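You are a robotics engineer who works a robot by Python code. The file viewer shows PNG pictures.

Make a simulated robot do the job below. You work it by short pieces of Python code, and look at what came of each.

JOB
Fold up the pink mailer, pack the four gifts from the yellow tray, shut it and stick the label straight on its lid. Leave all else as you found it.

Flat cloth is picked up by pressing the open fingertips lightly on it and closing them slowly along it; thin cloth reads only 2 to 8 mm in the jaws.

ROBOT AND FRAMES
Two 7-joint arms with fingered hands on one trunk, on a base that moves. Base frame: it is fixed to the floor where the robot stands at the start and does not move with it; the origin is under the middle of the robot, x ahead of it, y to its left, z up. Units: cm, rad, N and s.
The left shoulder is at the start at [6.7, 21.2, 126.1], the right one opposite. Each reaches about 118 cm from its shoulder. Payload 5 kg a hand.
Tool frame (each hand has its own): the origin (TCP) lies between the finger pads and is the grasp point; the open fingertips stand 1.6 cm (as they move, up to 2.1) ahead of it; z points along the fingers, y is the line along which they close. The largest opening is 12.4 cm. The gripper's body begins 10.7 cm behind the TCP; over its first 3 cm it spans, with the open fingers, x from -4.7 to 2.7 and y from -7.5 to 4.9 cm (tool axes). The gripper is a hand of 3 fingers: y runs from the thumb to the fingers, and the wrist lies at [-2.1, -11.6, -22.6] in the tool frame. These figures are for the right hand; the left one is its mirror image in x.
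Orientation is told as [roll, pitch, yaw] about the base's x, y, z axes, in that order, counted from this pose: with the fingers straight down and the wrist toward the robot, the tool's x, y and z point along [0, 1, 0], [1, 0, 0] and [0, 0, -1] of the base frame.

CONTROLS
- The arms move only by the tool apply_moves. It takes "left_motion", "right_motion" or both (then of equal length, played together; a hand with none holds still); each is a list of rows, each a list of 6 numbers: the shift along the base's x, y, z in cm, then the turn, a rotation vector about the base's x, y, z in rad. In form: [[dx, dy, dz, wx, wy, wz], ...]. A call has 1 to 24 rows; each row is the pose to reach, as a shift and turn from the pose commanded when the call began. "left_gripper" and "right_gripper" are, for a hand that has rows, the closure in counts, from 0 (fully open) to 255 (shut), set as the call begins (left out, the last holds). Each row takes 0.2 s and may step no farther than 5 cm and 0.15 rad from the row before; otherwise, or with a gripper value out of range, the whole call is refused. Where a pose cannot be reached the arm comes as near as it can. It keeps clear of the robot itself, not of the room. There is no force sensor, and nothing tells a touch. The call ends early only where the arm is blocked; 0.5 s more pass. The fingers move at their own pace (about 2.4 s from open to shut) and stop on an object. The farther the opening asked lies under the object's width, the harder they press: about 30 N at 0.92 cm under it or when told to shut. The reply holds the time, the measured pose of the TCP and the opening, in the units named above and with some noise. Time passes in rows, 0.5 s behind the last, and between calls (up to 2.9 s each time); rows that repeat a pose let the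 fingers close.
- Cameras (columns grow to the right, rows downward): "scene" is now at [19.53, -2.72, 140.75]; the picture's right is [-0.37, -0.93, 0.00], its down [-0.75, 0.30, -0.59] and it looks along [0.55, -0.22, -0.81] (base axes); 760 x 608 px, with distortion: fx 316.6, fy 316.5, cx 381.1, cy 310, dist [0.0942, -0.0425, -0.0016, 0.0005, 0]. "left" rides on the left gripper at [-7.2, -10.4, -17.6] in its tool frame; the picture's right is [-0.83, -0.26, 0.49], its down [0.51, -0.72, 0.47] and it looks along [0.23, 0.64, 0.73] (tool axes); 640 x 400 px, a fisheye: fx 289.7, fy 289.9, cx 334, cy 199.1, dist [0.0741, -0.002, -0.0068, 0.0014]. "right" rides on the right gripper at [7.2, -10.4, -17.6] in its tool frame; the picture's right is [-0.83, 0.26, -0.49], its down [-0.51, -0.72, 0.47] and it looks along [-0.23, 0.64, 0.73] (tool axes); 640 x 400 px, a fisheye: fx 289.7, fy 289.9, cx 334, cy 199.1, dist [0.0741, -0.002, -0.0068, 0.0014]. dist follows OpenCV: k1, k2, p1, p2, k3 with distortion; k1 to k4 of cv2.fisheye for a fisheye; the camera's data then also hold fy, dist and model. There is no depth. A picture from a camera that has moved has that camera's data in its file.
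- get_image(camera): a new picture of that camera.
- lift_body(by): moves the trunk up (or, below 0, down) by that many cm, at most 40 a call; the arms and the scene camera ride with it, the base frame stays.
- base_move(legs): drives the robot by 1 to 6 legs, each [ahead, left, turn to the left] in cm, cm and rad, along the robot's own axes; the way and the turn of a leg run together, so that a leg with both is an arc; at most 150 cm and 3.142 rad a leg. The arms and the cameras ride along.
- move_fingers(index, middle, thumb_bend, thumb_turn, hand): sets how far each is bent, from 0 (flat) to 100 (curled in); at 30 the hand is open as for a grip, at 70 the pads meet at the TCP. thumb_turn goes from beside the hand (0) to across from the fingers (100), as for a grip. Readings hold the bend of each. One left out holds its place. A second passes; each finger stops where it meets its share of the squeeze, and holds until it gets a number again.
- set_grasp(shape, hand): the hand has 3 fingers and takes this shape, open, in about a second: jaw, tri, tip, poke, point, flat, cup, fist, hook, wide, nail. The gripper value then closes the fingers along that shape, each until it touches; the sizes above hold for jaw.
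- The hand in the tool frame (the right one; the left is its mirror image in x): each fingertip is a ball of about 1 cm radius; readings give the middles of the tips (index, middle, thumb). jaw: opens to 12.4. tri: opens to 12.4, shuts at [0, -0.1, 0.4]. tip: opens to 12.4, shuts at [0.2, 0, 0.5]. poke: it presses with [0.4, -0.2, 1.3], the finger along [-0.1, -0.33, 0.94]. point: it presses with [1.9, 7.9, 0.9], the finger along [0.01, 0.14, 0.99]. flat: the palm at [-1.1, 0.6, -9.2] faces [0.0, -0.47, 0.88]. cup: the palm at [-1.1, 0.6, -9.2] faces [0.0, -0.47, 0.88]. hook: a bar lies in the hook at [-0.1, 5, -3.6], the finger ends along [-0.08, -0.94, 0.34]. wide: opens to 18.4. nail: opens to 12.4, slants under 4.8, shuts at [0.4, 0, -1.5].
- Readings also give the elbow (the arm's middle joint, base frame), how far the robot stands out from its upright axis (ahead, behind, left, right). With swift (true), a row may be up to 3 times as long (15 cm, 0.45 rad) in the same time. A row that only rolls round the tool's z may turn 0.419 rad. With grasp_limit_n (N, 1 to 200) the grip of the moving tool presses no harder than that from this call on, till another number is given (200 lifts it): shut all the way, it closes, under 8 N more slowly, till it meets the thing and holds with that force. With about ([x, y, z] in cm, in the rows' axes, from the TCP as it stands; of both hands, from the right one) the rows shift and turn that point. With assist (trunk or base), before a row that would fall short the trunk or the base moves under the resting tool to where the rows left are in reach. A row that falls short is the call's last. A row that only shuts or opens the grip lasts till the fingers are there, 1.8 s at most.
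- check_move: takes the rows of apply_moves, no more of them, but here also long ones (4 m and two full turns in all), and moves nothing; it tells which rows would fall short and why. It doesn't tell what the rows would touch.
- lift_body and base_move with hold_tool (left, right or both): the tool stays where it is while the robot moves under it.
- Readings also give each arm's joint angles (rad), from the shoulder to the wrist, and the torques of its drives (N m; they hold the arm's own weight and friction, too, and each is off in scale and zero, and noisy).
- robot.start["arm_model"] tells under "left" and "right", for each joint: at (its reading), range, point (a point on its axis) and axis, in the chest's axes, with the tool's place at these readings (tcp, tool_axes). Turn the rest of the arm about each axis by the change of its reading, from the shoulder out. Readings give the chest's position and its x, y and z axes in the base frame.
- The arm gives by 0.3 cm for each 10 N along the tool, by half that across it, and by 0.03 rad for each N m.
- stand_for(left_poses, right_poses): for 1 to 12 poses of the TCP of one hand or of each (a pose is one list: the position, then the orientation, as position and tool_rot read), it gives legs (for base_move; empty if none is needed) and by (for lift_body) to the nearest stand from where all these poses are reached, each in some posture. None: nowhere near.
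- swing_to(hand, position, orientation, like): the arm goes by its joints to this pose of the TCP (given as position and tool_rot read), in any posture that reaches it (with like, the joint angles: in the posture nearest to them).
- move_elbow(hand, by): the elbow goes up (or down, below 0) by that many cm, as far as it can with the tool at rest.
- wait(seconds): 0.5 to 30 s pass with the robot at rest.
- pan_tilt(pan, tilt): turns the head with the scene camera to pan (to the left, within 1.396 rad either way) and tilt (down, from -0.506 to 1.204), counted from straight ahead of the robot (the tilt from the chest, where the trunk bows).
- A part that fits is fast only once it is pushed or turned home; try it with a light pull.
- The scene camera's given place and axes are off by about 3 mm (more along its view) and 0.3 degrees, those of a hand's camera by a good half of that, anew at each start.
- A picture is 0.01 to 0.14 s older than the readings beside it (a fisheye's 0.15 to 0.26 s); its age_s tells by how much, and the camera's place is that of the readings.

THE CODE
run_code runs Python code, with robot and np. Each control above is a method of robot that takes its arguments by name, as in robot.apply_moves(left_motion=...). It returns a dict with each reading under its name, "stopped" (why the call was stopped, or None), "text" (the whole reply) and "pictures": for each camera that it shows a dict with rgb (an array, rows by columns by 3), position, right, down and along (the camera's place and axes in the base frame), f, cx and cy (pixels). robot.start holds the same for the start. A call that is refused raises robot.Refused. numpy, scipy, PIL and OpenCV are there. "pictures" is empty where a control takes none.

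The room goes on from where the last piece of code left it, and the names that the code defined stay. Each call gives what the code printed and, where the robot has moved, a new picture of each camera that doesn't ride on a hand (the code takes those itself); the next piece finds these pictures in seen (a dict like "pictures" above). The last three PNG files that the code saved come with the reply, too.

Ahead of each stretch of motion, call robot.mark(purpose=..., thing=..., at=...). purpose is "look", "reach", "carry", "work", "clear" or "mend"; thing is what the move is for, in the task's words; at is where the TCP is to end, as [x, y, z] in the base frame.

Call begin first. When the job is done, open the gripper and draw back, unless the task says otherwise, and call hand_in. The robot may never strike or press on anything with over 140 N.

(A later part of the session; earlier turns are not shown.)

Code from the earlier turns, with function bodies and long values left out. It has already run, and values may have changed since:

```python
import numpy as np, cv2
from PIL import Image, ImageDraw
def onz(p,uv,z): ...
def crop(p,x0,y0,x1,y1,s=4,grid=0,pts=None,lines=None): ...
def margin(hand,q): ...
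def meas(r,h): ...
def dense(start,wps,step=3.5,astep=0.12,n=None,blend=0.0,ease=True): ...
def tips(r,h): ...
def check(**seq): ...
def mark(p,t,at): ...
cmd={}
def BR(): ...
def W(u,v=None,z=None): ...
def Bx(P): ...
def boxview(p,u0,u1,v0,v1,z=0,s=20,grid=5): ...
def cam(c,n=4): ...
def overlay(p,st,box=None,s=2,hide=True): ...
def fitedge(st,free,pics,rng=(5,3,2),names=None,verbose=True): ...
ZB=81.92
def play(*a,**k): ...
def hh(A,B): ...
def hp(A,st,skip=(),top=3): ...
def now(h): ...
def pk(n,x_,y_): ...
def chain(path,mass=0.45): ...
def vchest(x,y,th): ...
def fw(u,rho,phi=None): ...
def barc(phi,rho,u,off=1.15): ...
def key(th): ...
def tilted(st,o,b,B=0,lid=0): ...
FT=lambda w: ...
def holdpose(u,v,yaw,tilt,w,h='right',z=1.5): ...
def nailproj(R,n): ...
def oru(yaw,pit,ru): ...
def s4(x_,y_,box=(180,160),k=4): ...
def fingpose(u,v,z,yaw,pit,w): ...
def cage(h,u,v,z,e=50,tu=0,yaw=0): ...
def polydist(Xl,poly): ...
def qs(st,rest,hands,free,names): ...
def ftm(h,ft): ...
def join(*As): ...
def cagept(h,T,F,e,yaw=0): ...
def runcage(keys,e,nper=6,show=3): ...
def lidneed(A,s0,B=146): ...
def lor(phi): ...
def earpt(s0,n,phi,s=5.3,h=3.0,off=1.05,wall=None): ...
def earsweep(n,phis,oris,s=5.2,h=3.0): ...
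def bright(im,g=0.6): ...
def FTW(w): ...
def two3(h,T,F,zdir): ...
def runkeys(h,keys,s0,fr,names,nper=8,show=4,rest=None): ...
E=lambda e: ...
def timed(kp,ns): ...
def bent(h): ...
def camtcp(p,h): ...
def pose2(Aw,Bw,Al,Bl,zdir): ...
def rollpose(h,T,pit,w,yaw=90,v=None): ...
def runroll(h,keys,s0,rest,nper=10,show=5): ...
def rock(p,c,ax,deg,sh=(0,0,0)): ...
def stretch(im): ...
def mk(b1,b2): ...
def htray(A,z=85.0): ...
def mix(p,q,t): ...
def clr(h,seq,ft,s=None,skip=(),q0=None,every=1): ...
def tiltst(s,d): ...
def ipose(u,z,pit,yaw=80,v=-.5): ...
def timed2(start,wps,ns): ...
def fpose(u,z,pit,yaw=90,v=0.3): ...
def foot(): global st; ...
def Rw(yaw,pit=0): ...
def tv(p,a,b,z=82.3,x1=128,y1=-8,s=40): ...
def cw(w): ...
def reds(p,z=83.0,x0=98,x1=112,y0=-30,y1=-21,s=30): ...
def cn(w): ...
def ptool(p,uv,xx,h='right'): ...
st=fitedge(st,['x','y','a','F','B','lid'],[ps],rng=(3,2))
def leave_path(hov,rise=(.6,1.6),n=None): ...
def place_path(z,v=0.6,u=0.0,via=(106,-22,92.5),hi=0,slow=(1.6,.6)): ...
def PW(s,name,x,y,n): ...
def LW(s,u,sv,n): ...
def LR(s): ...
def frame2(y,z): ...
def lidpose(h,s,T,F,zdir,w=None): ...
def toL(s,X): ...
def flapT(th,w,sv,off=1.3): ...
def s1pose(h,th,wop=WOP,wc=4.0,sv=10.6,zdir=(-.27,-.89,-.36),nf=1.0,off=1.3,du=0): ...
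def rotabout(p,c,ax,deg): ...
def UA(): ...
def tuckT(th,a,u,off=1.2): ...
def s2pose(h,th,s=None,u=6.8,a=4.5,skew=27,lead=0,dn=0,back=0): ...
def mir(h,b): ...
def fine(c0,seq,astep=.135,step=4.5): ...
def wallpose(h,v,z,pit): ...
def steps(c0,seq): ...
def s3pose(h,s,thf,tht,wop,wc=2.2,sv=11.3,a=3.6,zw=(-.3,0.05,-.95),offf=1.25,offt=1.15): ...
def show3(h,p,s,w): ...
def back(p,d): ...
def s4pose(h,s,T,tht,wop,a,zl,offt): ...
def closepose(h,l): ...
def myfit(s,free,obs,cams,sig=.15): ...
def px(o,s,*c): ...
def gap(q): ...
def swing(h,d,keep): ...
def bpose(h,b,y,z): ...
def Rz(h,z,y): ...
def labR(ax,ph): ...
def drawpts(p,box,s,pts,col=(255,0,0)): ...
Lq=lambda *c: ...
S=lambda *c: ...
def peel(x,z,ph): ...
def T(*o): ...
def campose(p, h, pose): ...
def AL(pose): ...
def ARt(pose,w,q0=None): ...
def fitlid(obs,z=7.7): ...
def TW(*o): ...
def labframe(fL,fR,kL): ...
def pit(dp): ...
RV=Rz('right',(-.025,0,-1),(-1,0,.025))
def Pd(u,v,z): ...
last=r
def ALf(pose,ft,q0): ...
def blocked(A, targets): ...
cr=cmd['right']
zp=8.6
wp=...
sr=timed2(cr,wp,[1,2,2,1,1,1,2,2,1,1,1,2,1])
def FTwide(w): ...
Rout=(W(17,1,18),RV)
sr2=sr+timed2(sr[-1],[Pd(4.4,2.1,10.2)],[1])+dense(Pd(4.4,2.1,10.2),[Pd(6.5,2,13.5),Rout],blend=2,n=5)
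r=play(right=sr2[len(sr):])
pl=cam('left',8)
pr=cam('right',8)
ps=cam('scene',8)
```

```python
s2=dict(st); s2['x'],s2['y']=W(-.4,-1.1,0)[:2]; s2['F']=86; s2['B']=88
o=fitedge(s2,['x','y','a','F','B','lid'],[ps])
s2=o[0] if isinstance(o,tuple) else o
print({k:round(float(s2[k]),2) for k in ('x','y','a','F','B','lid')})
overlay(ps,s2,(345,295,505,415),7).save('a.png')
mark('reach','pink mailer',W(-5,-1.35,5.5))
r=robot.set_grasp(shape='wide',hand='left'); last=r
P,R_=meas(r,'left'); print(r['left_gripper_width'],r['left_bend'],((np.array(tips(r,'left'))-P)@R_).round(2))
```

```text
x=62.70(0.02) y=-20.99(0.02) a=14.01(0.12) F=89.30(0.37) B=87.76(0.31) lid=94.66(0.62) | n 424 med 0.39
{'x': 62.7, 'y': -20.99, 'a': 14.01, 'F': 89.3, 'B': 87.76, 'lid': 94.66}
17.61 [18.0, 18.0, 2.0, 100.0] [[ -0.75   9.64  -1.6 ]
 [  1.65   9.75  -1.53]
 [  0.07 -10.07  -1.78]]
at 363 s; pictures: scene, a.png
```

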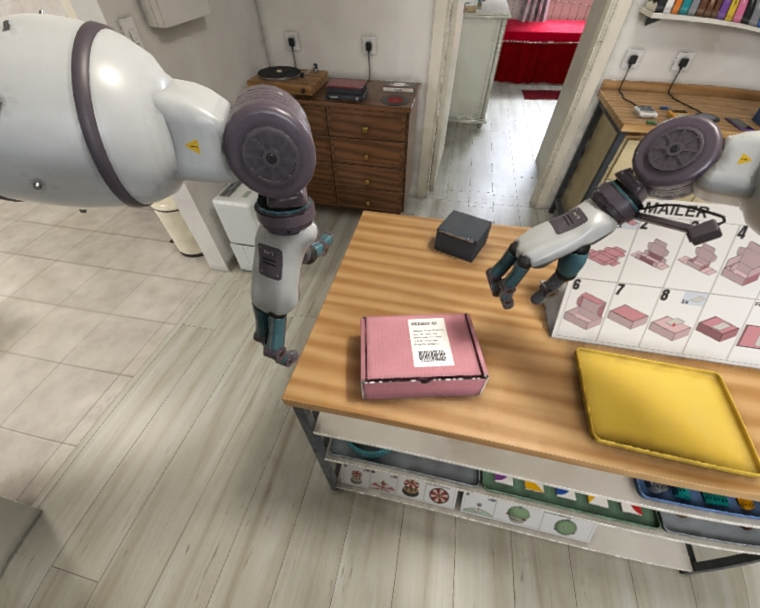

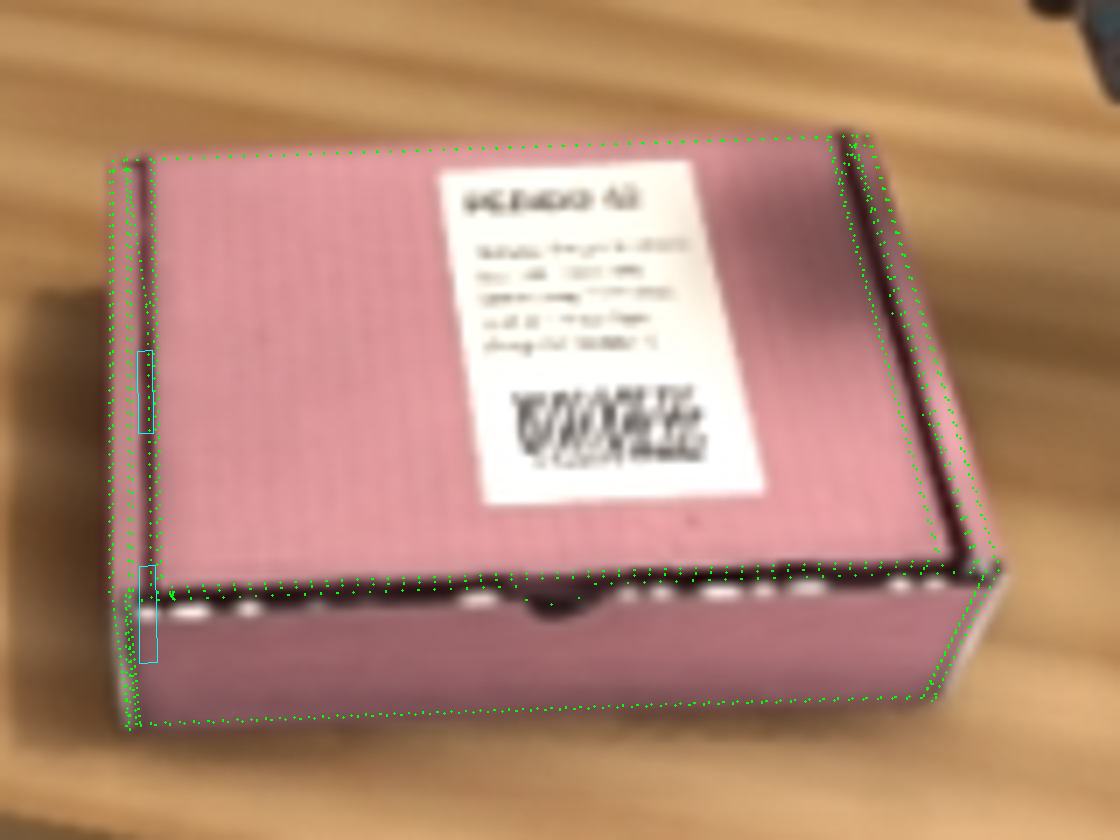

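```python
RS=labR(BR()[:,1],90); c=cmd['left']
H1=(W(-5,-1.5,8.2),RS)
sl=dense(c,[(W(-6,-1.5,12.5),RS),H1],blend=2.5)
ftw=ftm('left',FTwide(18.))
q=np.array(last['left_joint angles']); o=[]
for a_ in sl:
    A,q,e=ALf(a_,ftw,q); o.append((hh(A,now('right'))[0],hp(A,s2,top=1)[0][0],round(float(margin('left',q).min()),2)))
print(o,steps(c,sl))
r=play(left=sl)
print(r['left_gripper_width'],Bx(np.array(tips(r,'left'))).round(2))
pr=cam('right',8); pl=cam('left',8); ps=cam('scene',8)
crop(pr,180,40,440,300,4).save('a.png'); crop(ps,335,270,505,420,6).save('b.png'); Image.fromarray(np.uint8(pl['rgb'])).resize((1280,800),Image.BICUBIC).save('c.png')
```

```text
[(26.9, 12.3, 0.35), (25.0, 10.3, 0.42), (22.9, 8.6, 0.49), (19.9, 7.5, 0.54), (17.2, 7.0, 0.53), (14.7, 6.8, 0.52), (12.9, 5.7, 0.51), (11.4, 3.3, 0.54), (10.9, 2.3, 0.55)] [2.85 0.11]
left P [ 58.32 -22.55  90.15] rpy [  0.2  -0.3 -76. ] err [-0.06 -0.3   0.03] [-0.2 -0.3  0.2] w 18.4 elb [ 22. -33. 126.] marg 0.55
18.4 [[ -5.95 -11.87  10.17]
 [ -3.53 -11.94  10.13]
 [ -5.11   8.62  10.05]]
at 365 s; pictures: scene, a.png, b.png, c.png
```

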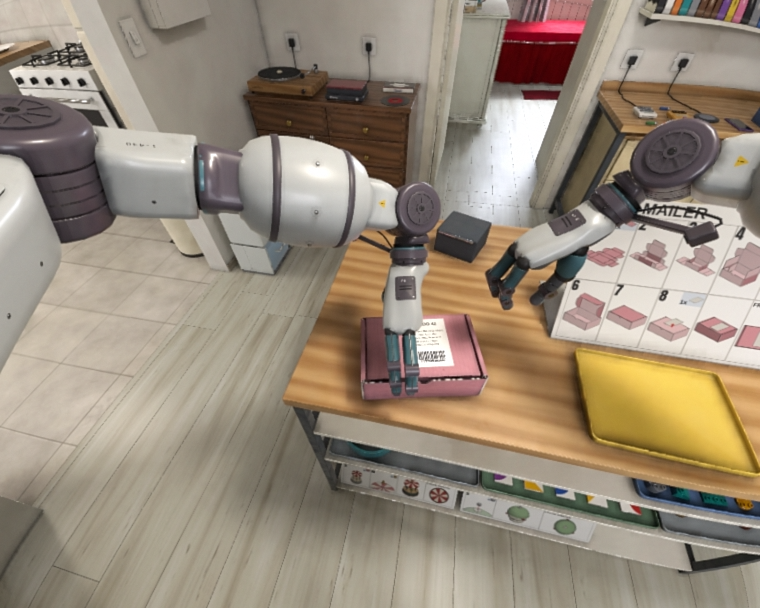

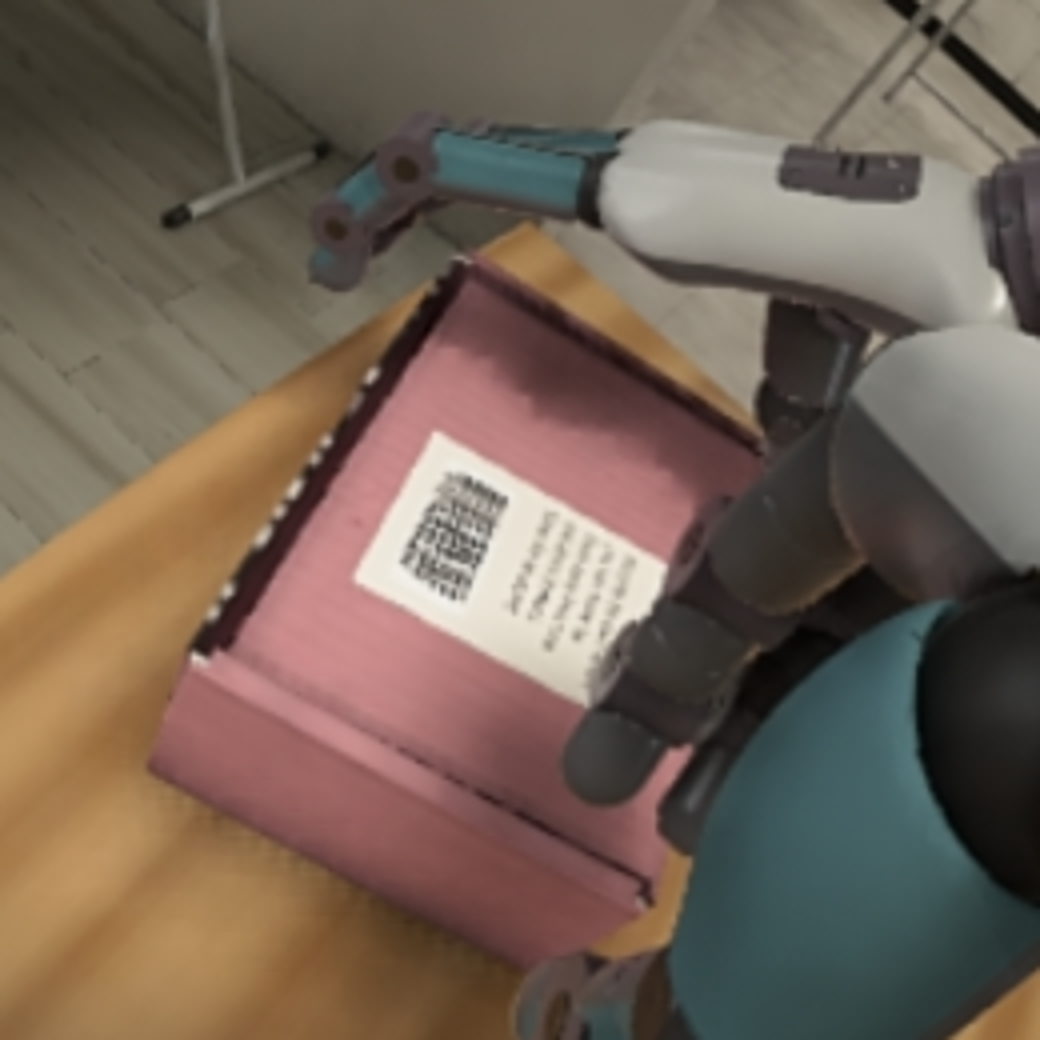

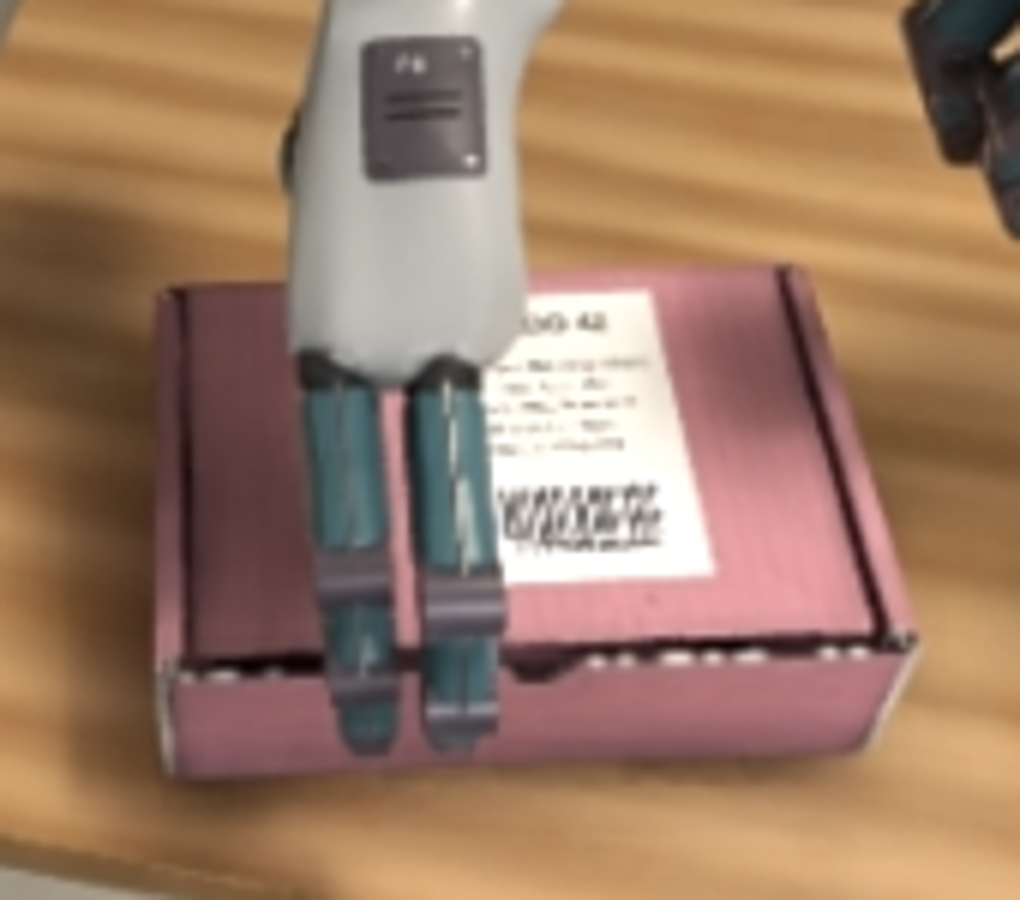

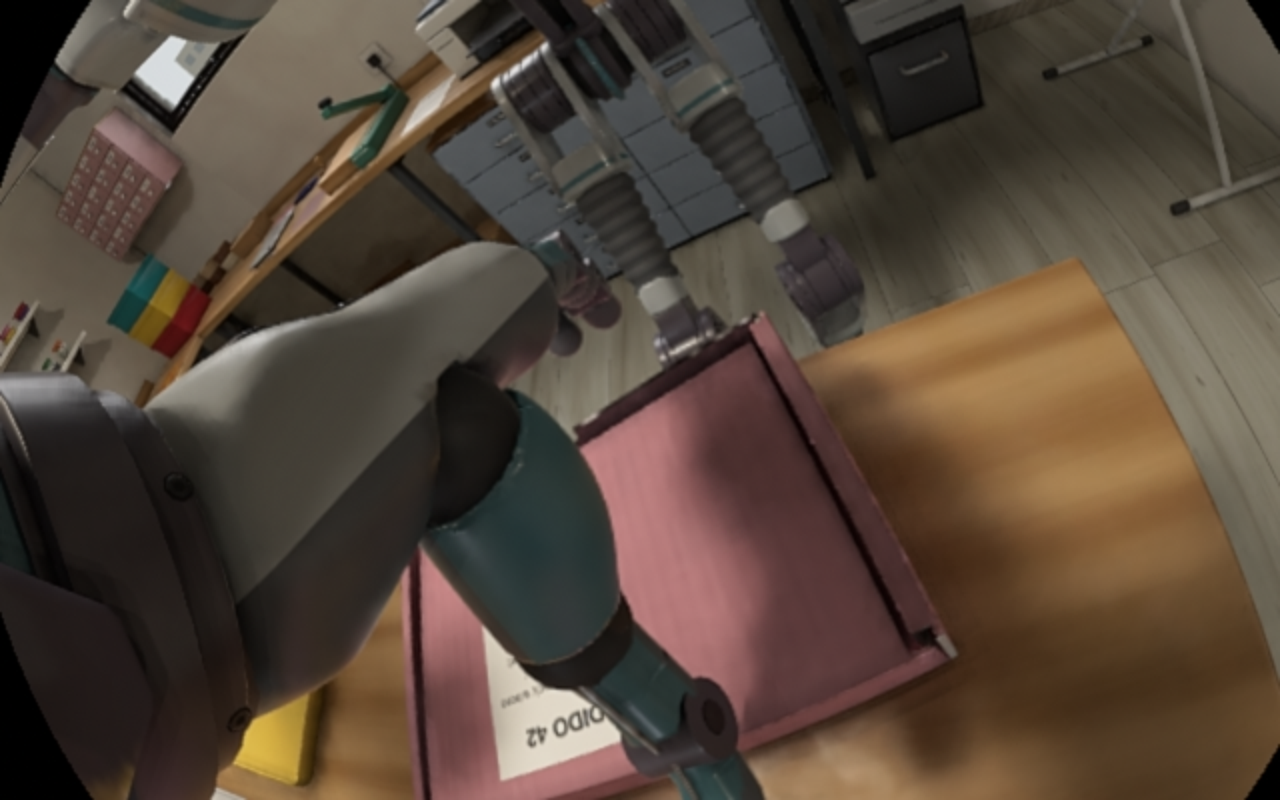

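```python
c=cmd['left']; G=(W(-5,-1.28,5.3),RS)
mark('mend','pink mailer',G[0])
r=play(left=timed2(c,[G],[3]))
print(Bx(np.array(tips(r,'left'))).round(2))
r=play(left=[G],lg=255,grasp_limit_n=20)
print(r['time'],r['left_gripper_width'],r['left_bend'],Bx(np.array(tips(r,'left'))).round(2))
pr=cam('right',8); pl=cam('left',8); ps=cam('scene',8)
crop(pr,180,40,440,300,4).save('a.png'); crop(ps,335,270,505,420,6).save('b.png'); Image.fromarray(np.uint8(pl['rgb'])).resize((1280,800),Image.BICUBIC).save('c.png')
```

```text
left P [ 58.46 -22.48  87.33] rpy [  0.2   0.1 -76.1] err [ 0.13 -0.44  0.11] [ 0.2 -0.2  0.1] w 18.4 elb [ 22. -33. 125.] marg 0.57
[[ -5.81 -11.85   7.28]
 [ -3.39 -11.92   7.24]
 [ -4.96   8.65   7.38]]
left P [ 58.47 -22.48  87.36] rpy [  0.2   0.1 -76.1] err [ 0.14 -0.44  0.14] [ 0.2 -0.2  0.1] w 16.6 elb [ 22. -33. 125.] marg 0.57
368.0 16.6 [24.0, 25.0, 0.0, 100.0] [[ -5.78 -10.43   5.98]
 [ -3.42 -10.03   5.39]
 [ -4.98   8.57   7.33]]
at 368 s; pictures: scene, a.png, b.png, c.png
```

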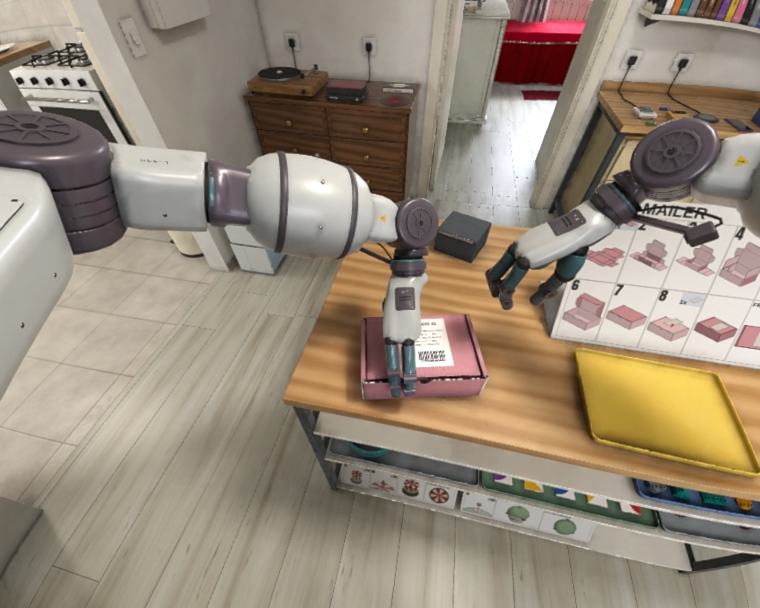

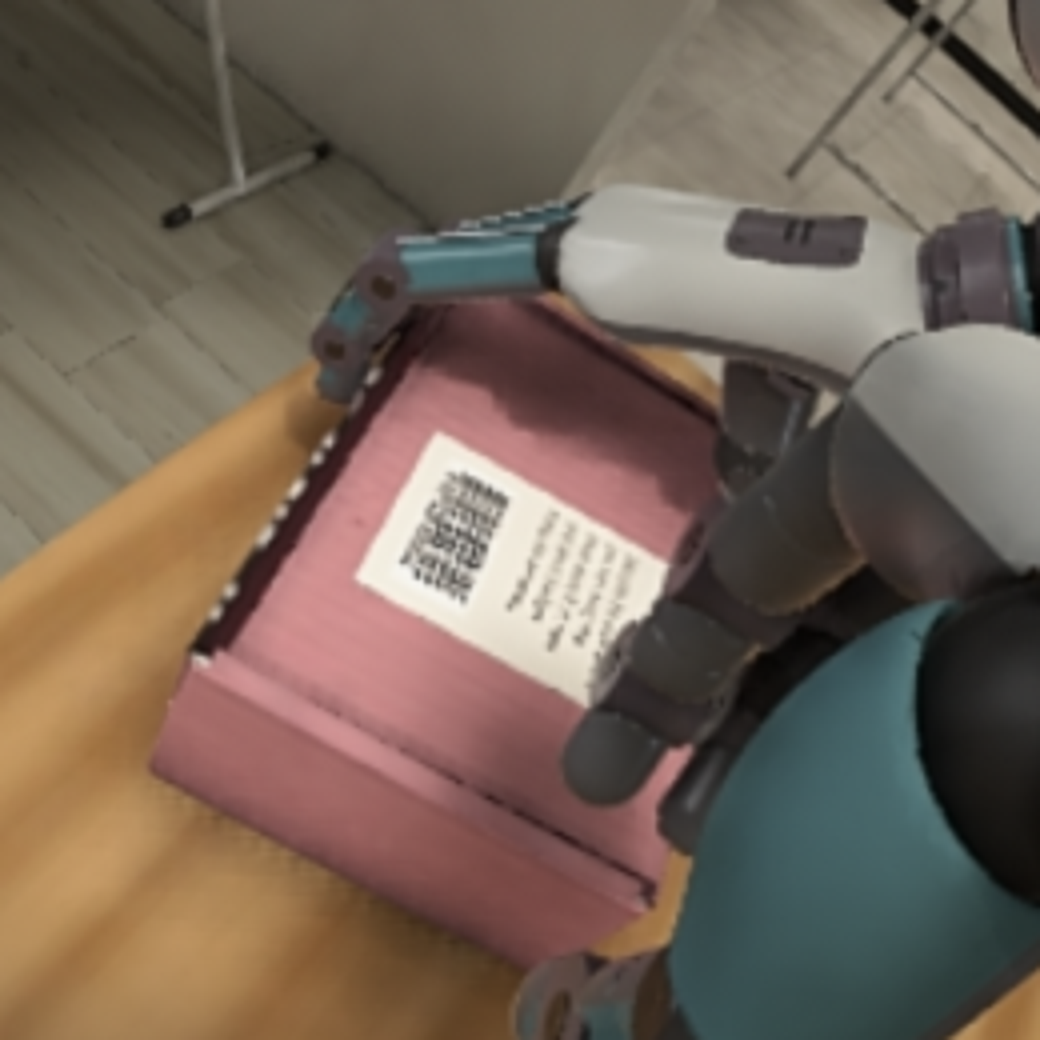

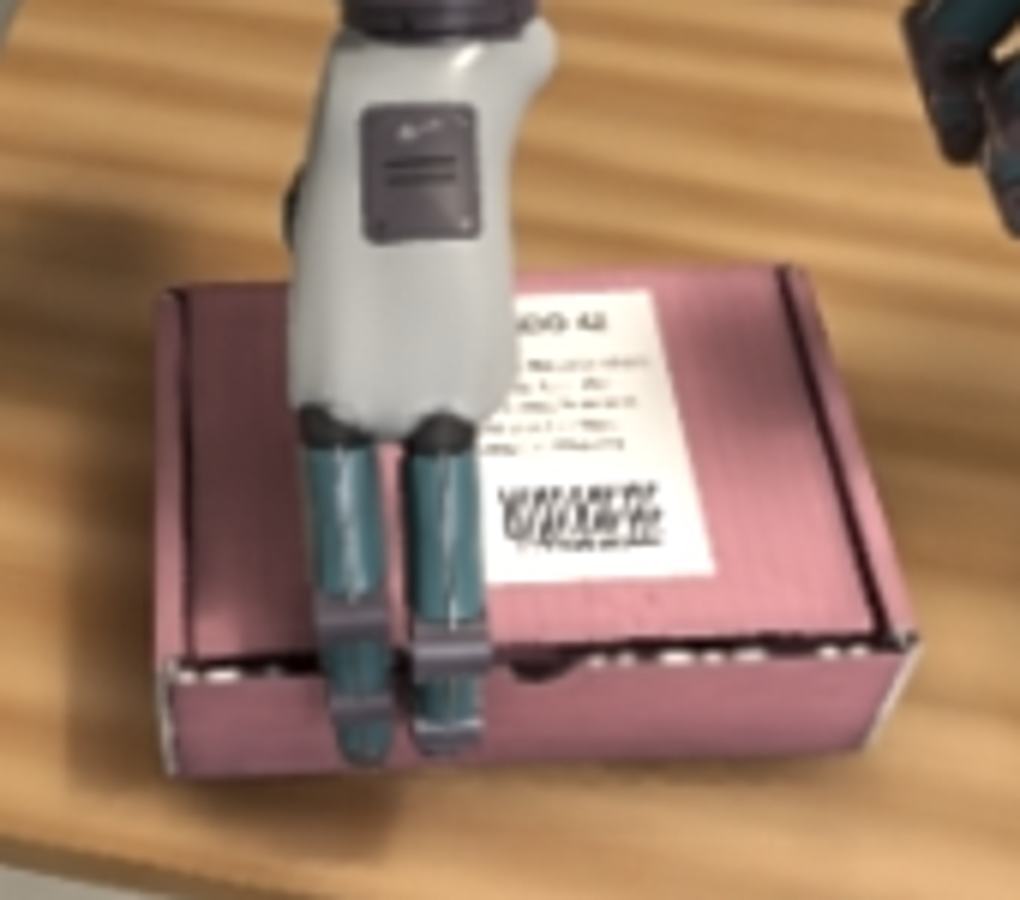

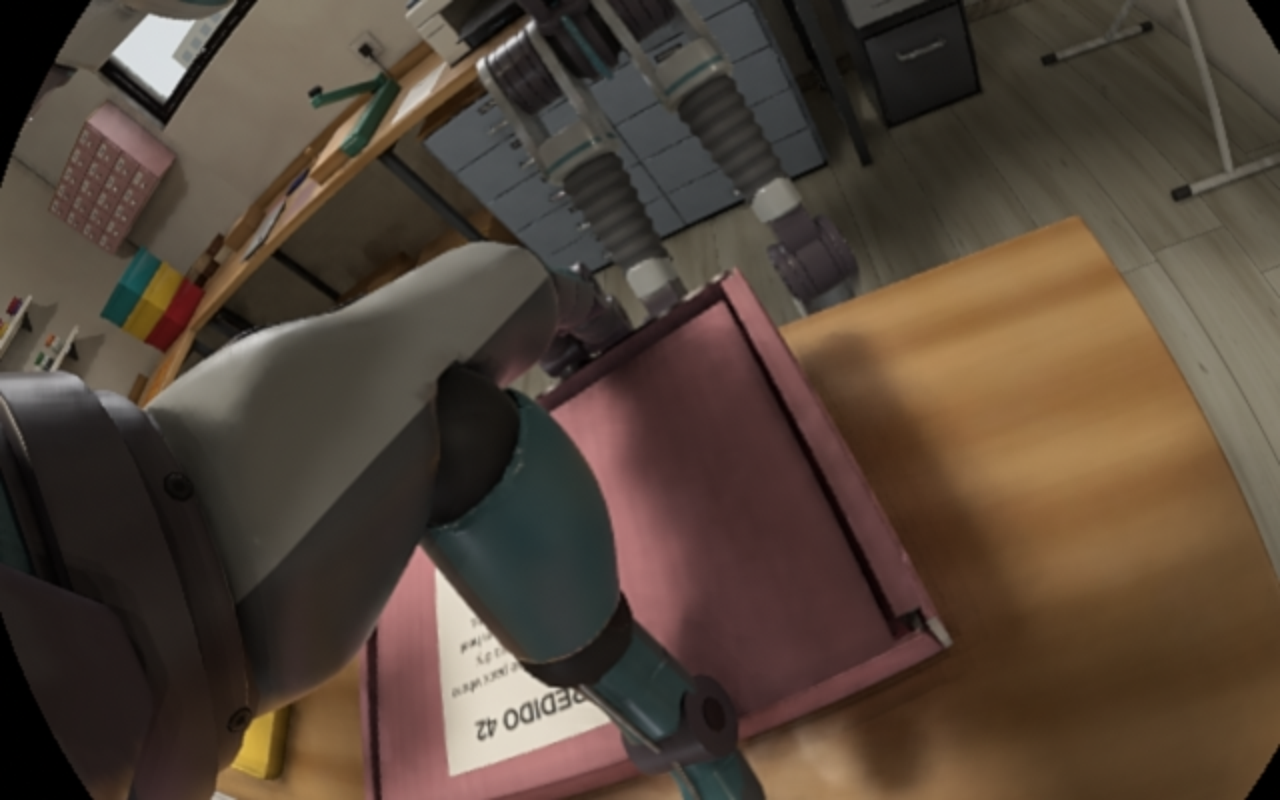

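```python
g=robot.get_image(camera='left'); print(g['text'][:600])
k=robot.check_move(left_motion=[[0,0,0,0,0,0]]); print(k['text'])
print(Bx(np.array(k['left fingertips at the last pose, as now bent (base frame)'])).round(2))
pr=cam('right',6); pl=cam('left',6)
crop(pl,260,230,500,400,5).save('a.png'); crop(pr,230,80,400,240,6).save('b.png')
```

```text
taken
every row is in reach
left fingertips at the last pose, as now bent (base frame): [[59.6, -30.8, 87.9], [61.8, -30.0, 87.4], [55.9, -12.3, 89.2]]
[[ -5.86 -10.09   5.98]
 [ -3.53  -9.84   5.48]
 [ -5.04   8.76   7.28]]
at 368 s; pictures: scene, a.png, b.png
```

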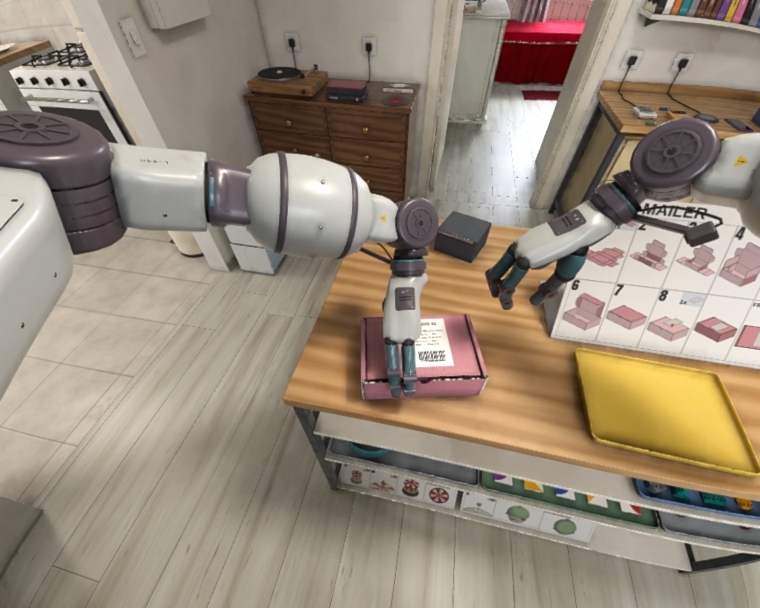

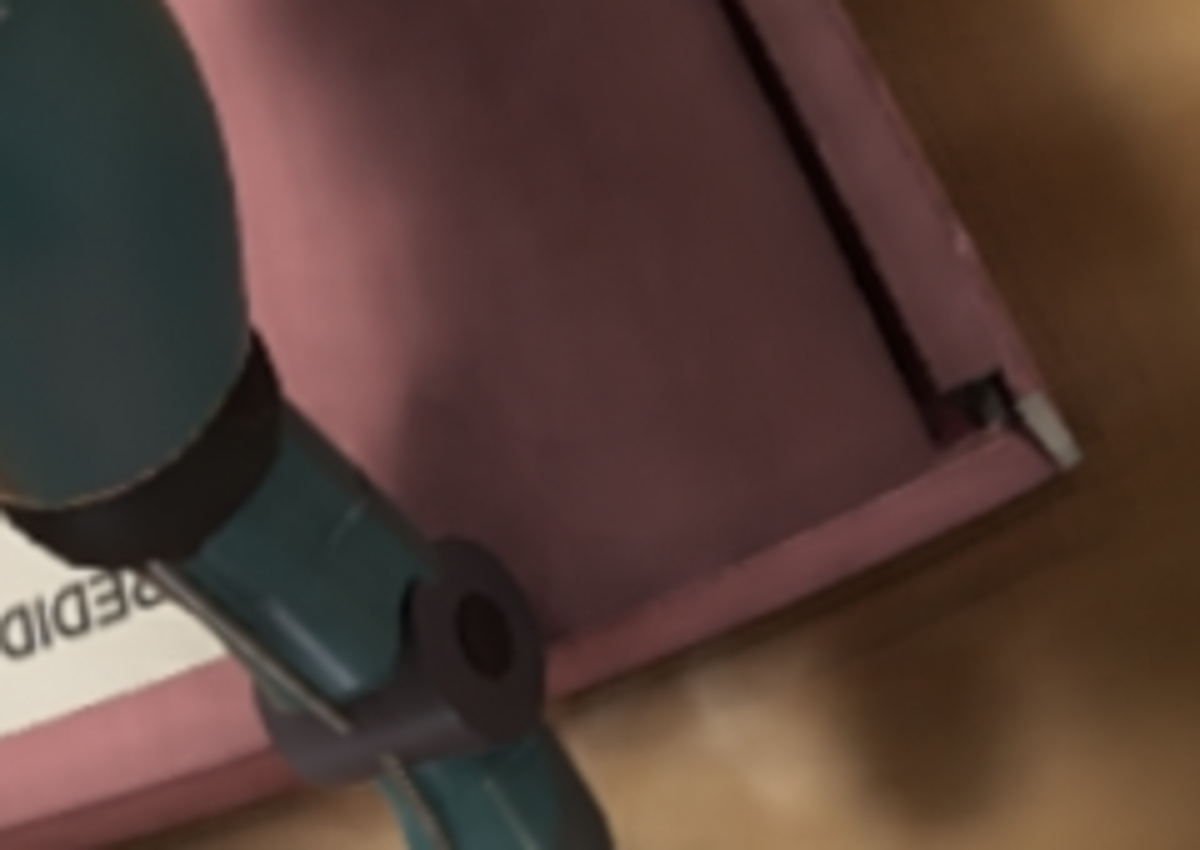

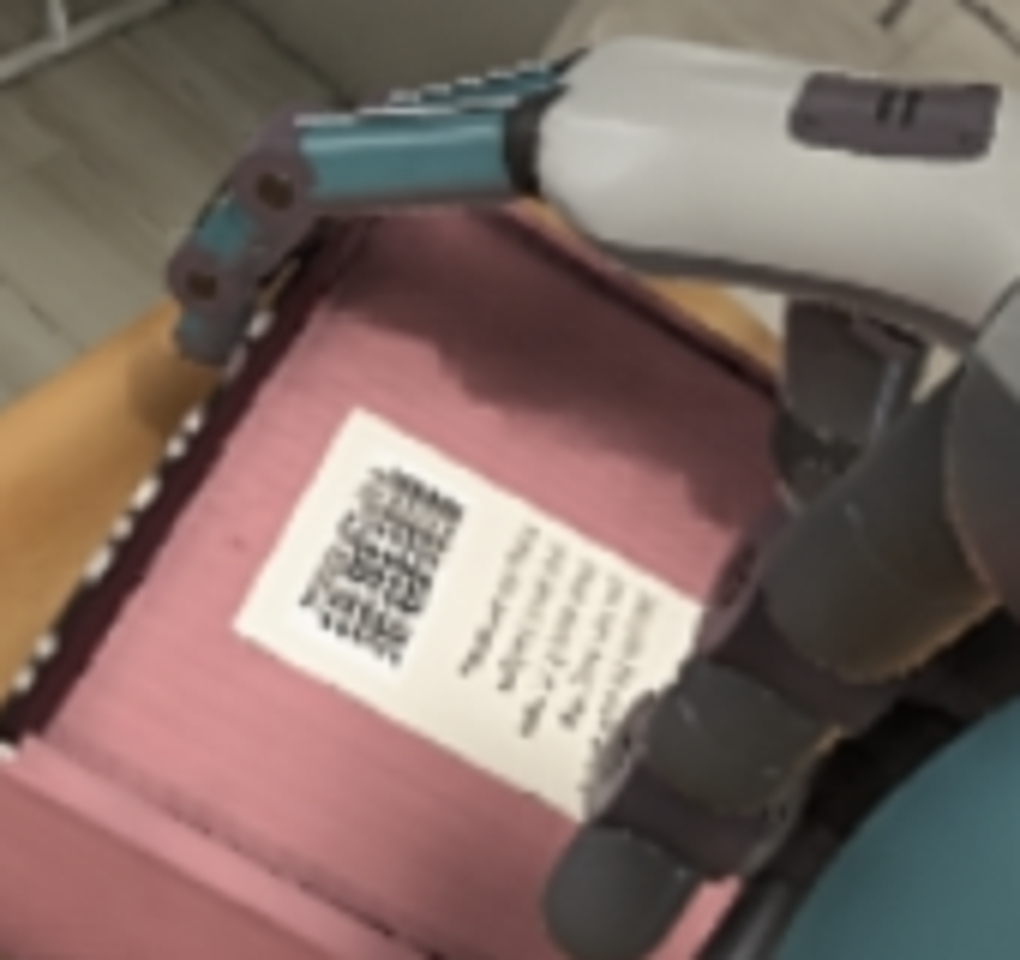

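```python
mark('mend','pink mailer',cmd['left'][0])
r=robot.move_fingers(index=32,middle=32,hand='left'); last=r
print(r['stopped'],r['left_gripper_width'],r['left_bend'],Bx(np.array(tips(r,'left'))).round(2),Bx(meas(r,'left')[0]).round(2),np.round(r['left_joint torques'],1))
pr=cam('right',8); pl=cam('left',8); ps=cam('scene',8)
crop(pr,180,40,440,300,4).save('a.png'); crop(ps,335,270,505,420,6).save('b.png'); crop(pl,240,110,520,400,4).save('c.png')
```

```text
None 16.5 [25.0, 26.0, 0.0, 100.0] [[ -5.98 -10.08   5.96]
 [ -3.43  -9.53   5.45]
 [ -5.05   8.01   7.11]] [-4.99 -1.59  5.7 ] [41.4 -0.2 15.3  1.2  0.7  0.3 -0.1]
at 369 s; pictures: scene, a.png, b.png, c.png
```

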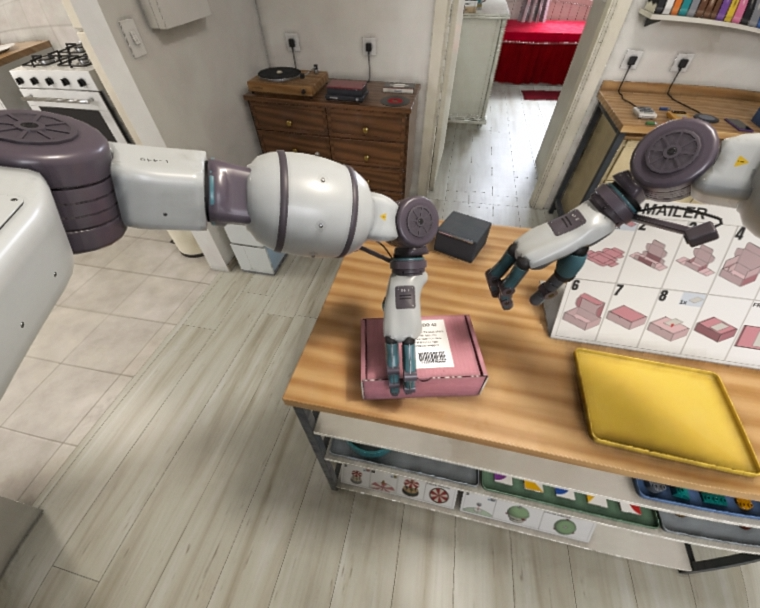

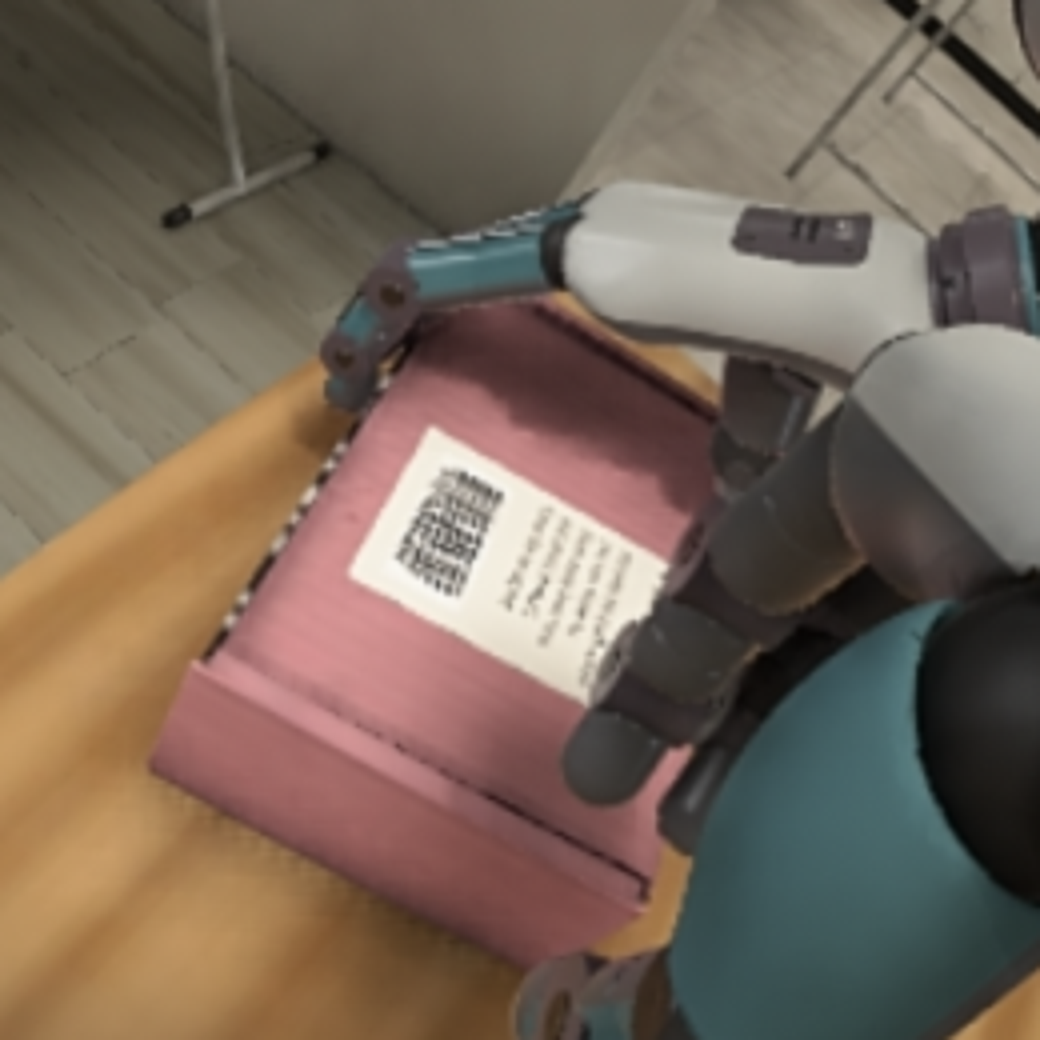

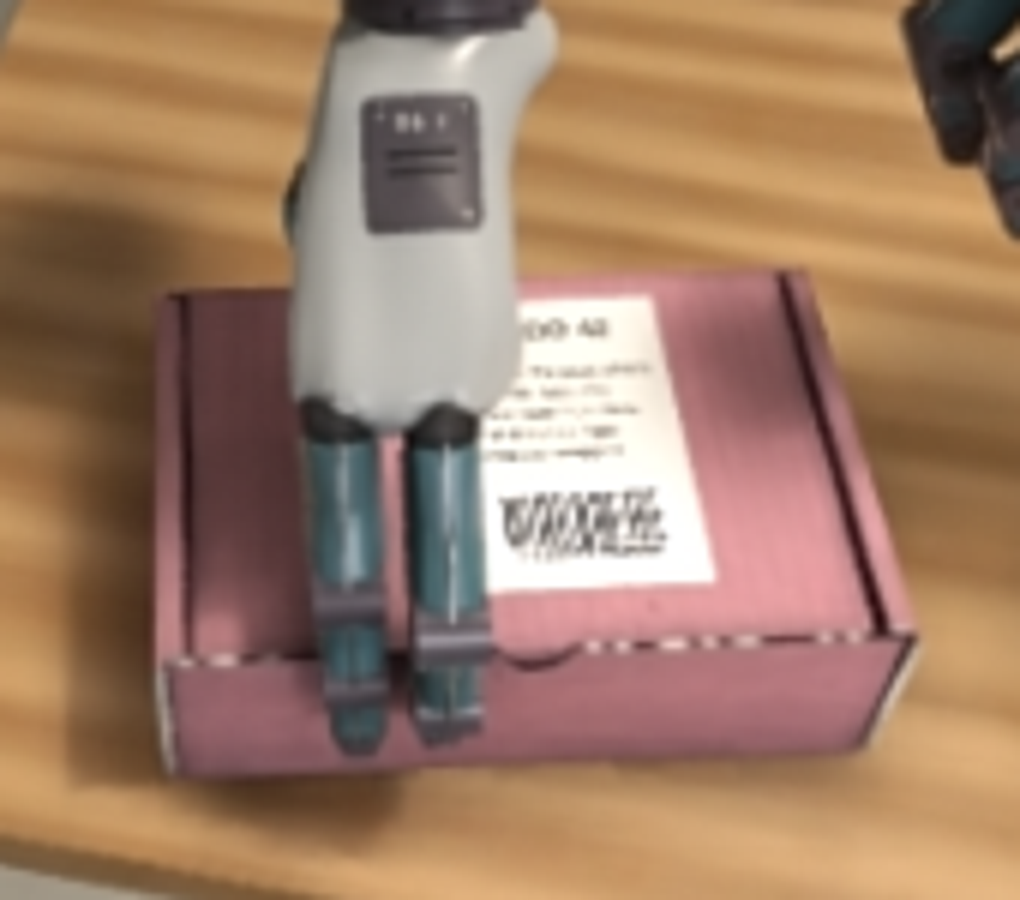

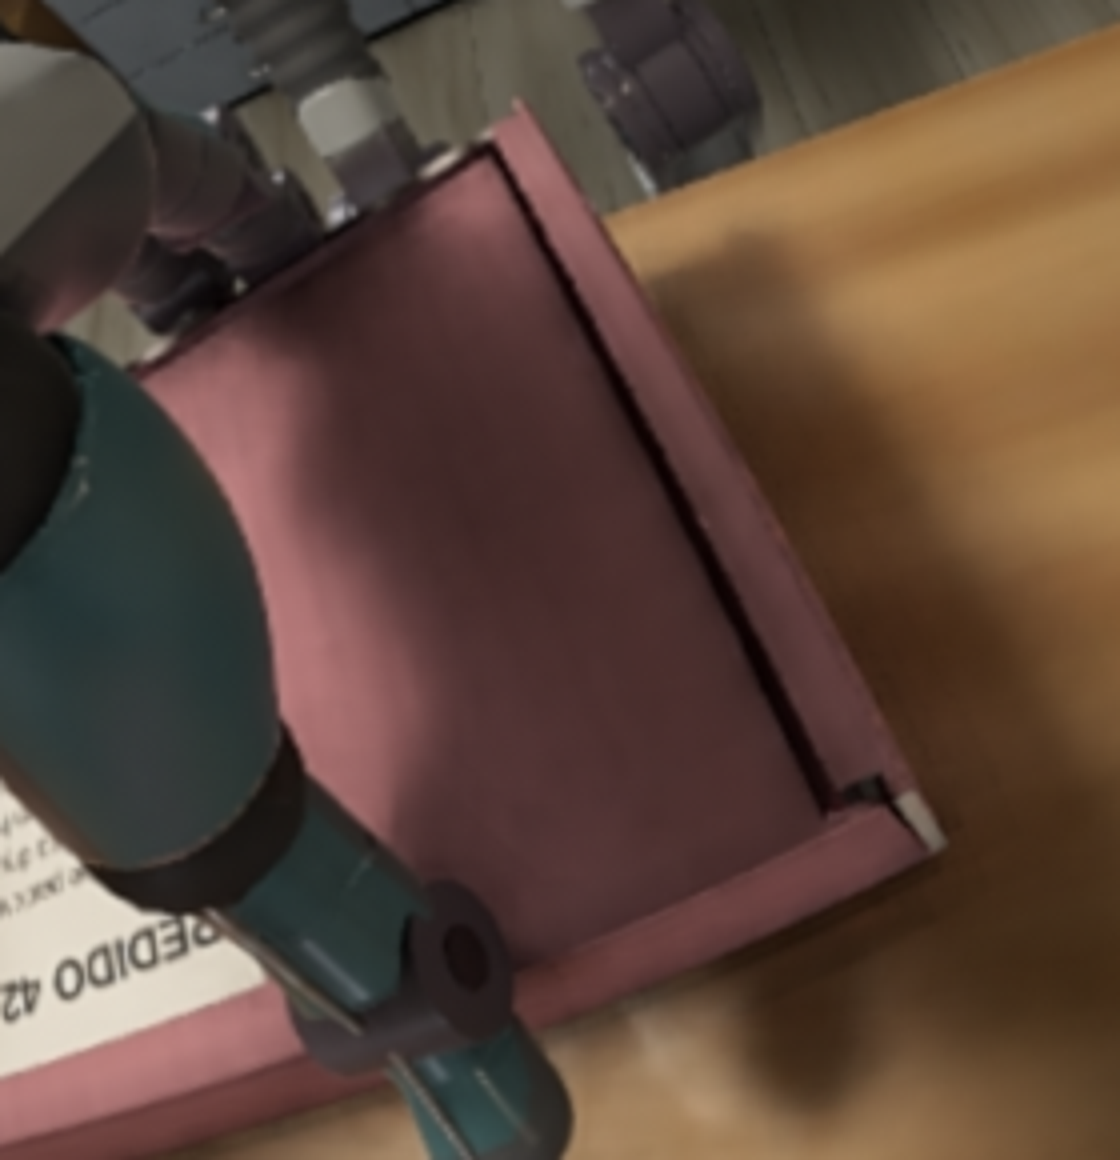

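```python
c=cmd['left']; cr=cmd['right']
Lend=(W(-20,0,21),labR(BR()[:,1],80)); Rend=(W(18,0,23),RV)
up=(W(-5,-1.28,11.5),RS)
sl=timed2(c,[(W(-5,-1.28,7.3),RS)],[1])+dense((W(-5,-1.28,7.3),RS),[(W(-5,-1.28,13.5),RS),Lend],blend=2.5,n=8)
sr=dense(cr,[Rend],n=len(sl))
clr('right',sr[-1:],ftm('right',FTW(12.4)))
q=np.array(last['left_joint angles']); o=[]
for a_,b_ in zip(sl,sr):
    A,q,e=ALf(a_,ftw,q); o.append((hh(A,ARt(b_,12.4)[0])[0],hp(A,s2,top=1)[0][0],round(float(margin('left',q).min()),2)))
print(o,steps(c,sl))
mark('clear','pink mailer',Lend[0])
r=play(left=[c],lg=0)
print(r['left_gripper_width'],r['left_bend'],Bx(np.array(tips(r,'left'))).round(2))
if r['left_gripper_width']>17.6:
    r=play(left=sl,right=sr,rg=0)
pr=cam('right',8); pl=cam('left',8); ps=cam('scene',8)
crop(ps,345,295,505,415,7).save('a.png'); Image.fromarray(np.uint8(pr['rgb'])).resize((1280,800),Image.BICUBIC).save('b.png'); Image.fromarray(np.uint8(pl['rgb'])).resize((1280,800),Image.BICUBIC).save('c.png')
```

```text
Traceback (most recent call last):
  File "code293", line 6, in <module>
    clr('right',sr[-1:],ftm('right',FTW(12.4)))
    ~~~^^^^^^^^^^^^^^^^^^^^^^^^^^^^^^^^^^^^^^^^
  File "code129", line 9, in clr
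    if i%every==0 or i==len(seq)-1: print(i,Bx(p[0]).round(1),'ik',round(e,2),'m',margin(h,q).min().round(2),int(margin(h,q).argmin()),hp(A,s_,skip=skip,top=2),'tab',htab(A),'tray',htray(A),'brd',hboard(A))
                                                                                                                                       ~~^^^^^^^^^^^^^^^^^^^^^^
TypeError: tuple indices must be integers or slices, not str
at 369 s; pictures: none, as the robot has not moved
```

```python
G=dict(a=11.6,d=7.43,H=7.27,b=11.31,c=10.48,lid=14.54,Ho=7.42,br=0.62,Hi=7.1,tk=6.8,t=0.2)
clr('right',sr[-1:],ftm('right',FTW(12.4)))
q=np.array(last['left_joint angles']); oo=[]
for a_,b_ in zip(sl,sr):
    A,q,e=ALf(a_,ftw,q); oo.append((hh(A,ARt(b_,12.4)[0])[0],hp(A,s2,top=1)[0][0],round(float(margin('left',q).min()),2)))
print(oo,steps(c,sl))
mark('clear','pink mailer',Lend[0])
r=play(left=[c],lg=0)
print(r['left_gripper_width'],r['left_bend'],Bx(np.array(tips(r,'left'))).round(2))
if r['left_gripper_width']>17.6 and min(x[0] for x in oo)>2:
    r=play(left=sl,right=sr,rg=0)
pr=cam('right',8); pl=cam('left',8); ps=cam('scene',8)
crop(ps,345,295,505,415,7).save('a.png'); Image.fromarray(np.uint8(pr['rgb'])).resize((1280,800),Image.BICUBIC).save('b.png'); Image.fromarray(np.uint8(pl['rgb'])).resize((1280,800),Image.BICUBIC).save('c.png')
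```

```text
0 [18. -0. 23.] ik 0.0 m 0.56 3 [(14.3, 'index', 'brR'), (14.3, 'index', 'iR')] tab (21.6, 'thumb') tray (19.9, 'thumb') brd (15.6, 'thumb')
[(9.1, 1.8, 0.55), (9.4, 2.8, 0.53), (10.1, 5.7, 0.51), (12.2, 7.9, 0.49), (15.4, 8.9, 0.49), (18.7, 10.0, 0.48), (21.9, 11.2, 0.47), (25.1, 13.0, 0.45), (26.5, 13.9, 0.44)] [3.39 0.04]
left P [ 58.42 -22.38  87.3 ] rpy [  0.3   0.2 -76. ] err [ 0.09 -0.34  0.08] [ 0.2 -0.2  0.2] w 18.4 elb [ 22. -33. 125.] marg 0.57
18.4 [15.0, 16.0, 0.0, 100.0] [[ -5.79 -11.74   7.19]
 [ -3.46 -11.77   7.18]
 [ -5.02   8.8    7.39]]
left P [ 43.42 -24.62 102.71] rpy [ -0.1  10.  -76.3] err [-0.04 -0.25 -0.21] [ 0.   0.1 -0.1] w 18.29 elb [  9. -44. 135.] marg 0.45
right P [ 80.27 -15.34 104.95] rpy [   0.1   -1.6 -166.4] err [-0.09 -0.03  0.03] [-0.1  0.2 -0.2] w 12.37 elb [125. -40. 132.] marg 0.55
at 373 s; pictures: scene, a.png, b.png, c.png
```

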